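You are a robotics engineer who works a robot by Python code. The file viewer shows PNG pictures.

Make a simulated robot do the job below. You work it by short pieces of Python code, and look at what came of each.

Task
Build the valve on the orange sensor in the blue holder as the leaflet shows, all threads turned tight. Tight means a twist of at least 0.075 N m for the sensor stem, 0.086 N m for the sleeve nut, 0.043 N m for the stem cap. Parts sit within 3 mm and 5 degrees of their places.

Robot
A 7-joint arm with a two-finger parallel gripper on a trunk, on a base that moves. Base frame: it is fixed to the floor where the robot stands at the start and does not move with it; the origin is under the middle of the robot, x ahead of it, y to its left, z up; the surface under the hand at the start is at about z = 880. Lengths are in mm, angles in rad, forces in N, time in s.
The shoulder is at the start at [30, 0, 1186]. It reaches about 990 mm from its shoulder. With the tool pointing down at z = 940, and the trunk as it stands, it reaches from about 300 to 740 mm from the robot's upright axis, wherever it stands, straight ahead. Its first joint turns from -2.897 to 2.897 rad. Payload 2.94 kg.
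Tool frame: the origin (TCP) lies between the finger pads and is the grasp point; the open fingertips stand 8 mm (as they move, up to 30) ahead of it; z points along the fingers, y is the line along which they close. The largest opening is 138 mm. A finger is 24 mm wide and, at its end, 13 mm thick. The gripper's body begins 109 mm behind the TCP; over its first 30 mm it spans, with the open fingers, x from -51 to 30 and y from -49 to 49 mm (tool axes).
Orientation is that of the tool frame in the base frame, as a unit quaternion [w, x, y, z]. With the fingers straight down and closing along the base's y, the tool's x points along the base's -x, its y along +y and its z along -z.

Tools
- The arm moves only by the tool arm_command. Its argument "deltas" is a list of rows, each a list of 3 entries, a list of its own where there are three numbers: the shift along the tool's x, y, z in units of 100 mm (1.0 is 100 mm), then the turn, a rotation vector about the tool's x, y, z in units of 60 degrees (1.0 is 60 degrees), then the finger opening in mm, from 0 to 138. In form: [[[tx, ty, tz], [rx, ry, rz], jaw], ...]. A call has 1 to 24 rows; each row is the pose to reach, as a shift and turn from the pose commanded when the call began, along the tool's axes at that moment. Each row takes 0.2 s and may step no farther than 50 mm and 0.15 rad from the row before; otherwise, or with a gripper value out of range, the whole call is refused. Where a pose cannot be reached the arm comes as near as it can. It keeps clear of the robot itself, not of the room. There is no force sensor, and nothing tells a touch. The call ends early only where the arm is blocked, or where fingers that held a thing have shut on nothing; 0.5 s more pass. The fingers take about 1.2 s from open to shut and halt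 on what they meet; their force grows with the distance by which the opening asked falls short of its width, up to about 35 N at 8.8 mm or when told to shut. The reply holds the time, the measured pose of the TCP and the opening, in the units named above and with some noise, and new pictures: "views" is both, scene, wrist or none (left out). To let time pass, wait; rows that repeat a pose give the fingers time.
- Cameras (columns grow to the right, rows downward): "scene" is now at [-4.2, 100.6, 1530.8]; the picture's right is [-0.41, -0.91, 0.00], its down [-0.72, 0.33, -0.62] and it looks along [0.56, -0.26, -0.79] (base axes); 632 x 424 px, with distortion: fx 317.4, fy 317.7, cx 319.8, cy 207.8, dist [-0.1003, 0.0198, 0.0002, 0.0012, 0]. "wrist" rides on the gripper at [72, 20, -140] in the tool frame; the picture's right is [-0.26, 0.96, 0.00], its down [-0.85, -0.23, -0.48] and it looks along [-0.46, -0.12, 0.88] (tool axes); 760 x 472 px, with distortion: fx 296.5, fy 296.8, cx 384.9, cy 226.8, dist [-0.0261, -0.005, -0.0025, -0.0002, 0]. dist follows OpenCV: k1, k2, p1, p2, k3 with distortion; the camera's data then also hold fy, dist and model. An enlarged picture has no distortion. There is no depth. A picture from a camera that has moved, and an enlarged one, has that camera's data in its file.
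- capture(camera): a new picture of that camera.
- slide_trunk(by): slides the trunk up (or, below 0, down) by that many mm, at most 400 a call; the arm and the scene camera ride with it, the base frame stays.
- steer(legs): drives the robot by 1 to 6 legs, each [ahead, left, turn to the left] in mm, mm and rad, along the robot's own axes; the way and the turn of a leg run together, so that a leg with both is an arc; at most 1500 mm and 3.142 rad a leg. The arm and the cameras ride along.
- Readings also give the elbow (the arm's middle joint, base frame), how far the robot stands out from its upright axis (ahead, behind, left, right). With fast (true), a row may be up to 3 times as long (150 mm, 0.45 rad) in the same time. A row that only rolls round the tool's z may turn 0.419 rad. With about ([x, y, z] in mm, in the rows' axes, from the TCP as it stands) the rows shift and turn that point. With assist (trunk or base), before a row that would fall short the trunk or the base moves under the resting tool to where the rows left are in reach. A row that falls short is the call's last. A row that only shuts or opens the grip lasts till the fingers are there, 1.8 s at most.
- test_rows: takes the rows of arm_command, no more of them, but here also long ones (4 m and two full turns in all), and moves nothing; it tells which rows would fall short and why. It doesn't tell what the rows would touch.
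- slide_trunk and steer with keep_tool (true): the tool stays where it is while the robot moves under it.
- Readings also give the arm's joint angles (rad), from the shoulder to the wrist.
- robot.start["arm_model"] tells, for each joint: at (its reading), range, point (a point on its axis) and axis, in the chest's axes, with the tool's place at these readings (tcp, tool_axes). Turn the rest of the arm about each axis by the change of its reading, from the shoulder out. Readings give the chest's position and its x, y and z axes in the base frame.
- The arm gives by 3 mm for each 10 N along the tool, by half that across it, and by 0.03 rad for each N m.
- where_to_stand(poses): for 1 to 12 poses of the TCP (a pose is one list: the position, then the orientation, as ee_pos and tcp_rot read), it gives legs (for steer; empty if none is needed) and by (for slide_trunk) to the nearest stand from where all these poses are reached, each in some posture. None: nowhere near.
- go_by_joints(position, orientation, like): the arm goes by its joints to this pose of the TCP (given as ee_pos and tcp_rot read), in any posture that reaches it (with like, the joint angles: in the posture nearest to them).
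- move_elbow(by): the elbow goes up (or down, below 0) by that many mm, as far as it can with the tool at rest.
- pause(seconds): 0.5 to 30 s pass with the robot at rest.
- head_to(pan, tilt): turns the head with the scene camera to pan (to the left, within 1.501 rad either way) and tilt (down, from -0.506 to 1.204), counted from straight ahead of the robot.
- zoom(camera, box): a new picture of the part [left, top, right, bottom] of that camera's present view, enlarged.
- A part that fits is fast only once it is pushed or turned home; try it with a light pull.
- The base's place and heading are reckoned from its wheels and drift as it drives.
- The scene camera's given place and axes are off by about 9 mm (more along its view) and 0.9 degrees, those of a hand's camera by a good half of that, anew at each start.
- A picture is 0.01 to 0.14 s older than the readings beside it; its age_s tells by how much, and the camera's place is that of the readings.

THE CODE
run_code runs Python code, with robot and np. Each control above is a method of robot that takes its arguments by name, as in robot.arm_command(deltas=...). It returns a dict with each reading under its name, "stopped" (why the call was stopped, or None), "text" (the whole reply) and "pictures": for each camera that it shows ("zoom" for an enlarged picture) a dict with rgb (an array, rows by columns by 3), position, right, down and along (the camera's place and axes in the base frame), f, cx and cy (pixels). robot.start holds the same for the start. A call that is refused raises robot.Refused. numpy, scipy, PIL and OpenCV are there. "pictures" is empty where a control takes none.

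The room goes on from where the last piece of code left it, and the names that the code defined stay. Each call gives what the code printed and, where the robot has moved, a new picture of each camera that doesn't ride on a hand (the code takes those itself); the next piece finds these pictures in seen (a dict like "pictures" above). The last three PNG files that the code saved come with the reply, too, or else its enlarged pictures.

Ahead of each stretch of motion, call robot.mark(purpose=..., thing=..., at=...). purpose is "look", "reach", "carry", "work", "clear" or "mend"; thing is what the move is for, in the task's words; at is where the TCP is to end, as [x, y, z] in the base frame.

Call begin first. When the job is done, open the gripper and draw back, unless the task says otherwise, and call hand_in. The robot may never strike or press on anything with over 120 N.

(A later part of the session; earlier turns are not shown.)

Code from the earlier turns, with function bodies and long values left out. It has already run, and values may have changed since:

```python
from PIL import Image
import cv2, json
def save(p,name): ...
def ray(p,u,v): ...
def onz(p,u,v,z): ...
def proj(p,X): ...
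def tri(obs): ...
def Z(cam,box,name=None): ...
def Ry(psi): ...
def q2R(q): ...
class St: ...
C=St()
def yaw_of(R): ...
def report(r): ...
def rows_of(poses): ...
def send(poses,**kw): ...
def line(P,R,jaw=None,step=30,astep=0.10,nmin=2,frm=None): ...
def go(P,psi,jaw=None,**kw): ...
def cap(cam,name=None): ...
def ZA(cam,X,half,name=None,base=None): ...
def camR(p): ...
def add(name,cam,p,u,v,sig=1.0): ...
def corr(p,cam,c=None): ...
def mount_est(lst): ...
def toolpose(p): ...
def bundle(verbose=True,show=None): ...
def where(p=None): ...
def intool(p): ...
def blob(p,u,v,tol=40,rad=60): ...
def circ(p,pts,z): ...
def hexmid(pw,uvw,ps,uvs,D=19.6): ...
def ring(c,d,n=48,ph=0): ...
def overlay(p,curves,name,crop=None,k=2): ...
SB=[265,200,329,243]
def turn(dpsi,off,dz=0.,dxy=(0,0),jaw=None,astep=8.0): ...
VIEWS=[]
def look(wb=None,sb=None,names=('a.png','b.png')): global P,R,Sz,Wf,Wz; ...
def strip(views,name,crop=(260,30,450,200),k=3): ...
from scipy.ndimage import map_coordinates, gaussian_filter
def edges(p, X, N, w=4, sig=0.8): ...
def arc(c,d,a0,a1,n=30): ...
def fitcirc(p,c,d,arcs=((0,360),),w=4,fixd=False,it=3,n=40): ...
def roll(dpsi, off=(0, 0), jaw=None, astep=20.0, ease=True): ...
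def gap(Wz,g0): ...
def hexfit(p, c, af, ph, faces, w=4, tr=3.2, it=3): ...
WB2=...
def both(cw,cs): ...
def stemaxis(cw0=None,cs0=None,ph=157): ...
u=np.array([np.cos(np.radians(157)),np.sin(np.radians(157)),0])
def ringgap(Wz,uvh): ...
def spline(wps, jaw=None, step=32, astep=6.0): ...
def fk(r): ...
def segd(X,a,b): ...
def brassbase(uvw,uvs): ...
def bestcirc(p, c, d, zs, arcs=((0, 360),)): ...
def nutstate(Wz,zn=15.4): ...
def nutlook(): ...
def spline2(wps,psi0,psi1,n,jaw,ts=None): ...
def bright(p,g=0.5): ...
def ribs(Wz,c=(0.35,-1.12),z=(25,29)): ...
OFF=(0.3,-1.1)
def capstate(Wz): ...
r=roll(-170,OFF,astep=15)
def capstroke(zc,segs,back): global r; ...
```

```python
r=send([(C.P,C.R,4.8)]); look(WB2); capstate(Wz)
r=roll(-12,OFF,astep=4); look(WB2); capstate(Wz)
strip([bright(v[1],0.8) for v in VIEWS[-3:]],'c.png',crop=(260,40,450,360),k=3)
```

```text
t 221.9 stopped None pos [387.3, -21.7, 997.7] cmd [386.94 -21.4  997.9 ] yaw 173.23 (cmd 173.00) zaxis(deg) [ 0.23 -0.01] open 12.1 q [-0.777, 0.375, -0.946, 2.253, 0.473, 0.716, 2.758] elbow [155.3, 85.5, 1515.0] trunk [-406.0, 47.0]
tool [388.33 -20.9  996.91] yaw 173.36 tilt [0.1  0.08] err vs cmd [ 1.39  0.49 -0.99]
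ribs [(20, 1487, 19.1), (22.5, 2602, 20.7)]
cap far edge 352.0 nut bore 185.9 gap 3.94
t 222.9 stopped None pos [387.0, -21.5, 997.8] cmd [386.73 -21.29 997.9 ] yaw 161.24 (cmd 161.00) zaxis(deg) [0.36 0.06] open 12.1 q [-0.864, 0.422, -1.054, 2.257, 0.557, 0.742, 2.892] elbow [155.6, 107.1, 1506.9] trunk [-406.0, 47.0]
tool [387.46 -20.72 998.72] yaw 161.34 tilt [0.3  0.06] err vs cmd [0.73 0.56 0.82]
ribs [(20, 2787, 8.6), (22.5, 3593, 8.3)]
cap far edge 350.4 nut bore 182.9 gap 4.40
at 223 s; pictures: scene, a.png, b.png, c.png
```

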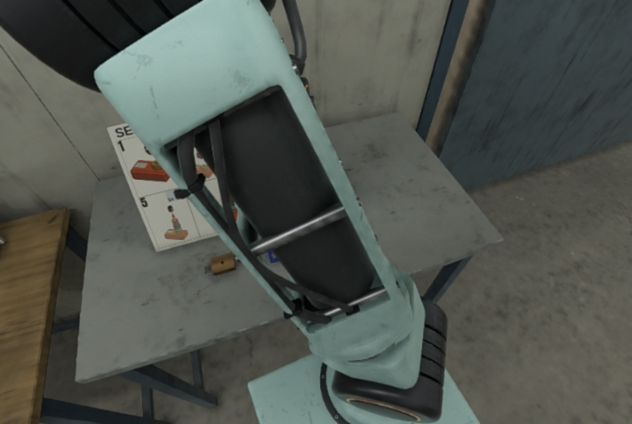

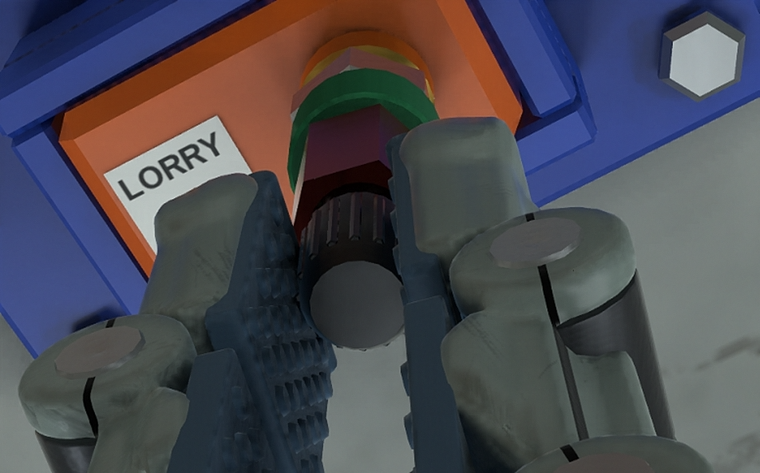

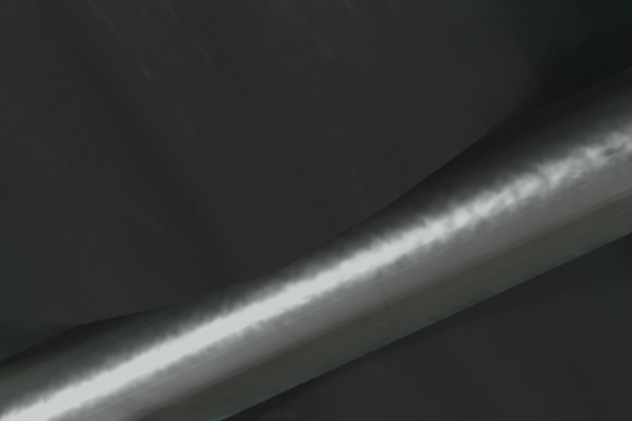

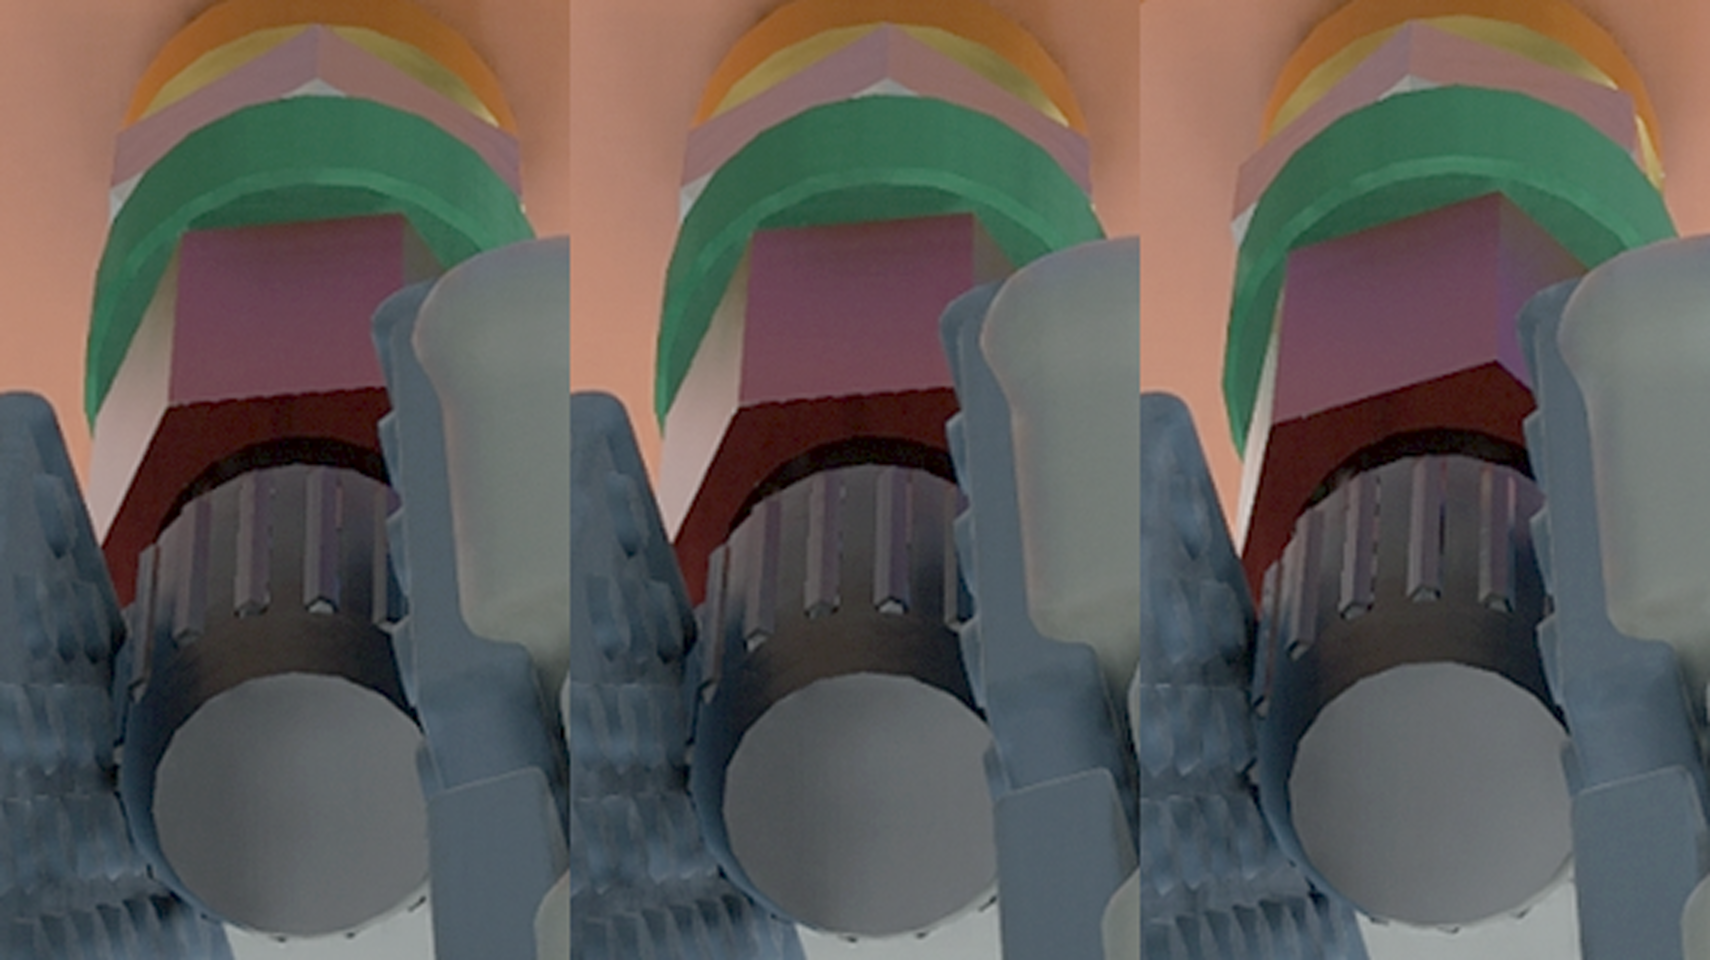

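```python
robot.mark(purpose='clear',thing='stem cap',at=[360,-170,1080])
r=send([(C.P,C.R,34)]+spline2([[C.P[0],C.P[1],1035],[360,-170,1080]],-199,-110,13,50))
Wf=cap('wrist'); Wz=ZA('wrist',[387,-20,945],63,'a.png'); Sz=Z('scene',SB,'b.png'); Sf=cap('scene')
Z('scene',[100,80,345,295],'c.png')
```

```text
t 226.6 stopped None pos [359.0, -170.1, 1080.8] cmd [ 360. -170. 1080.] yaw -109.79 (cmd -110.00) zaxis(deg) [-0.09 -0.07] open 50.1 q [-0.452, 0.19, -1.009, 2.122, 0.202, 0.927, 1.246] elbow [123.2, 15.8, 1538.1] trunk [-406.0, 47.0]
at 227 s; pictures: scene, a.png, b.png, c.png
```

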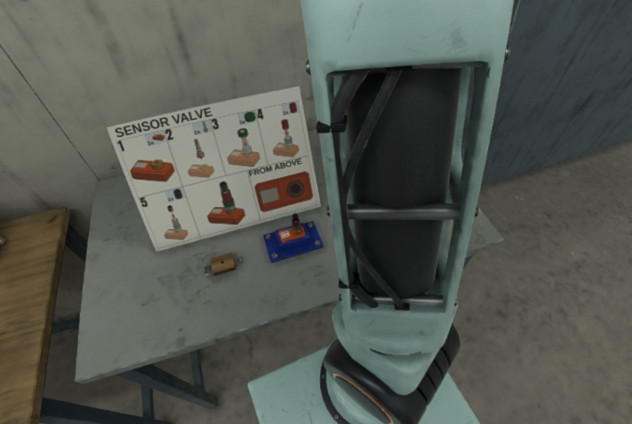

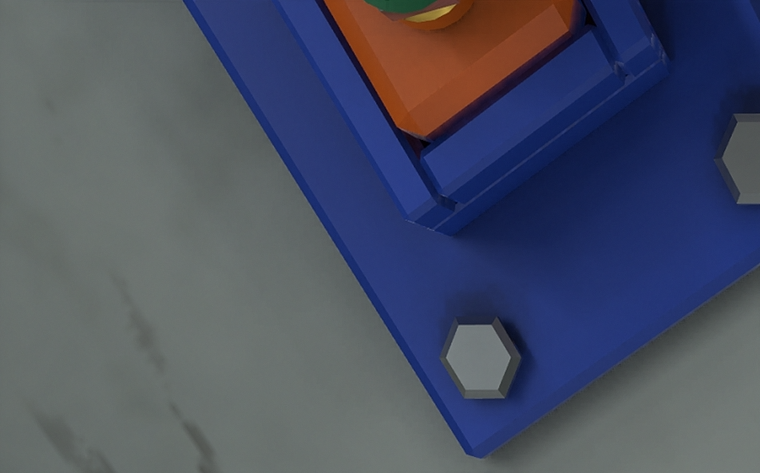

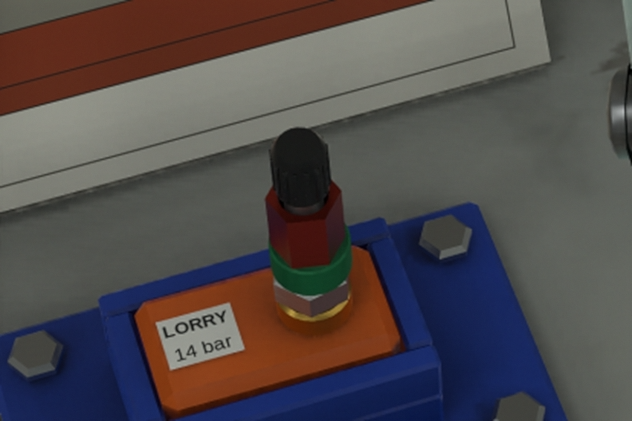

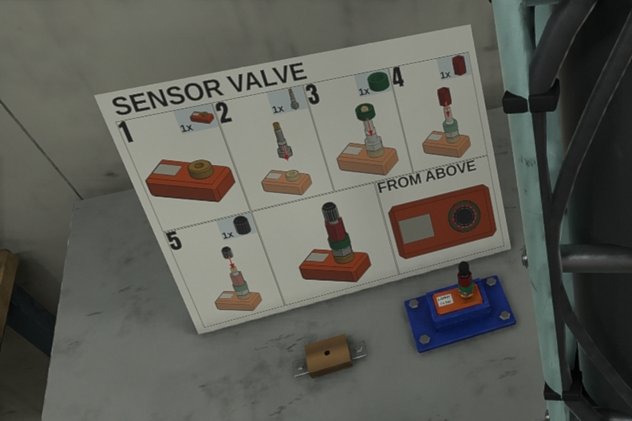

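```python
L=Z('scene',[190,178,262,228]); Image.fromarray(cv2.resize(bright(L,0.7)['rgb'][:,150:480],None,fx=2.5,fy=2.5,interpolation=cv2.INTER_CUBIC)).save('a.png')
ps=corr(Sz,'s'); A=onz(ps,311.5,318.5,926.05)-9.8*u; print(A)
z=lambda h:np.array([A[0],A[1],h])
overlay(ps,[ring(z(926.05),19.6,6,157),ring(z(934.7),19),ring(z(944),17.3,6,133),ring(z(962),17.3,6,133),ring(z(965.7),12.5),ring(z(980.2),10.1)],'b.png',[240,110,390,350],5)
```

```text
[387.42 -19.86 926.05]
at 227 s; pictures: a.png, b.png
```

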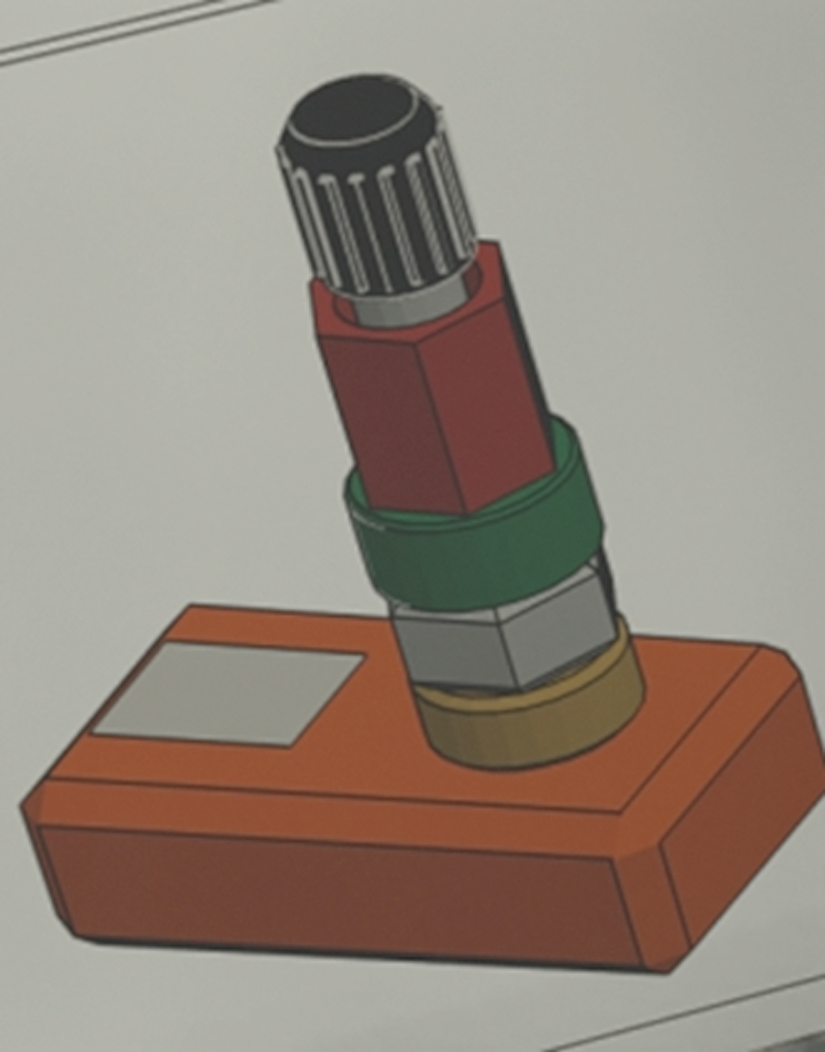

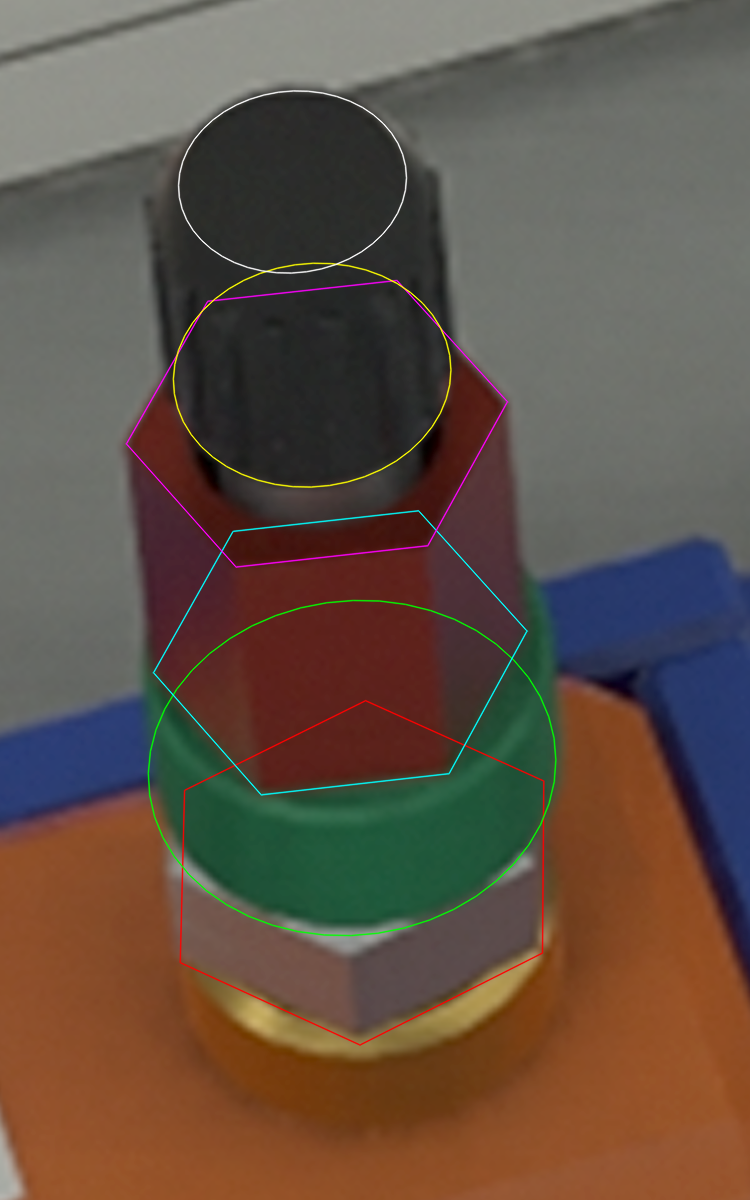

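Request:
hand_in()

```text
Handed in.
```

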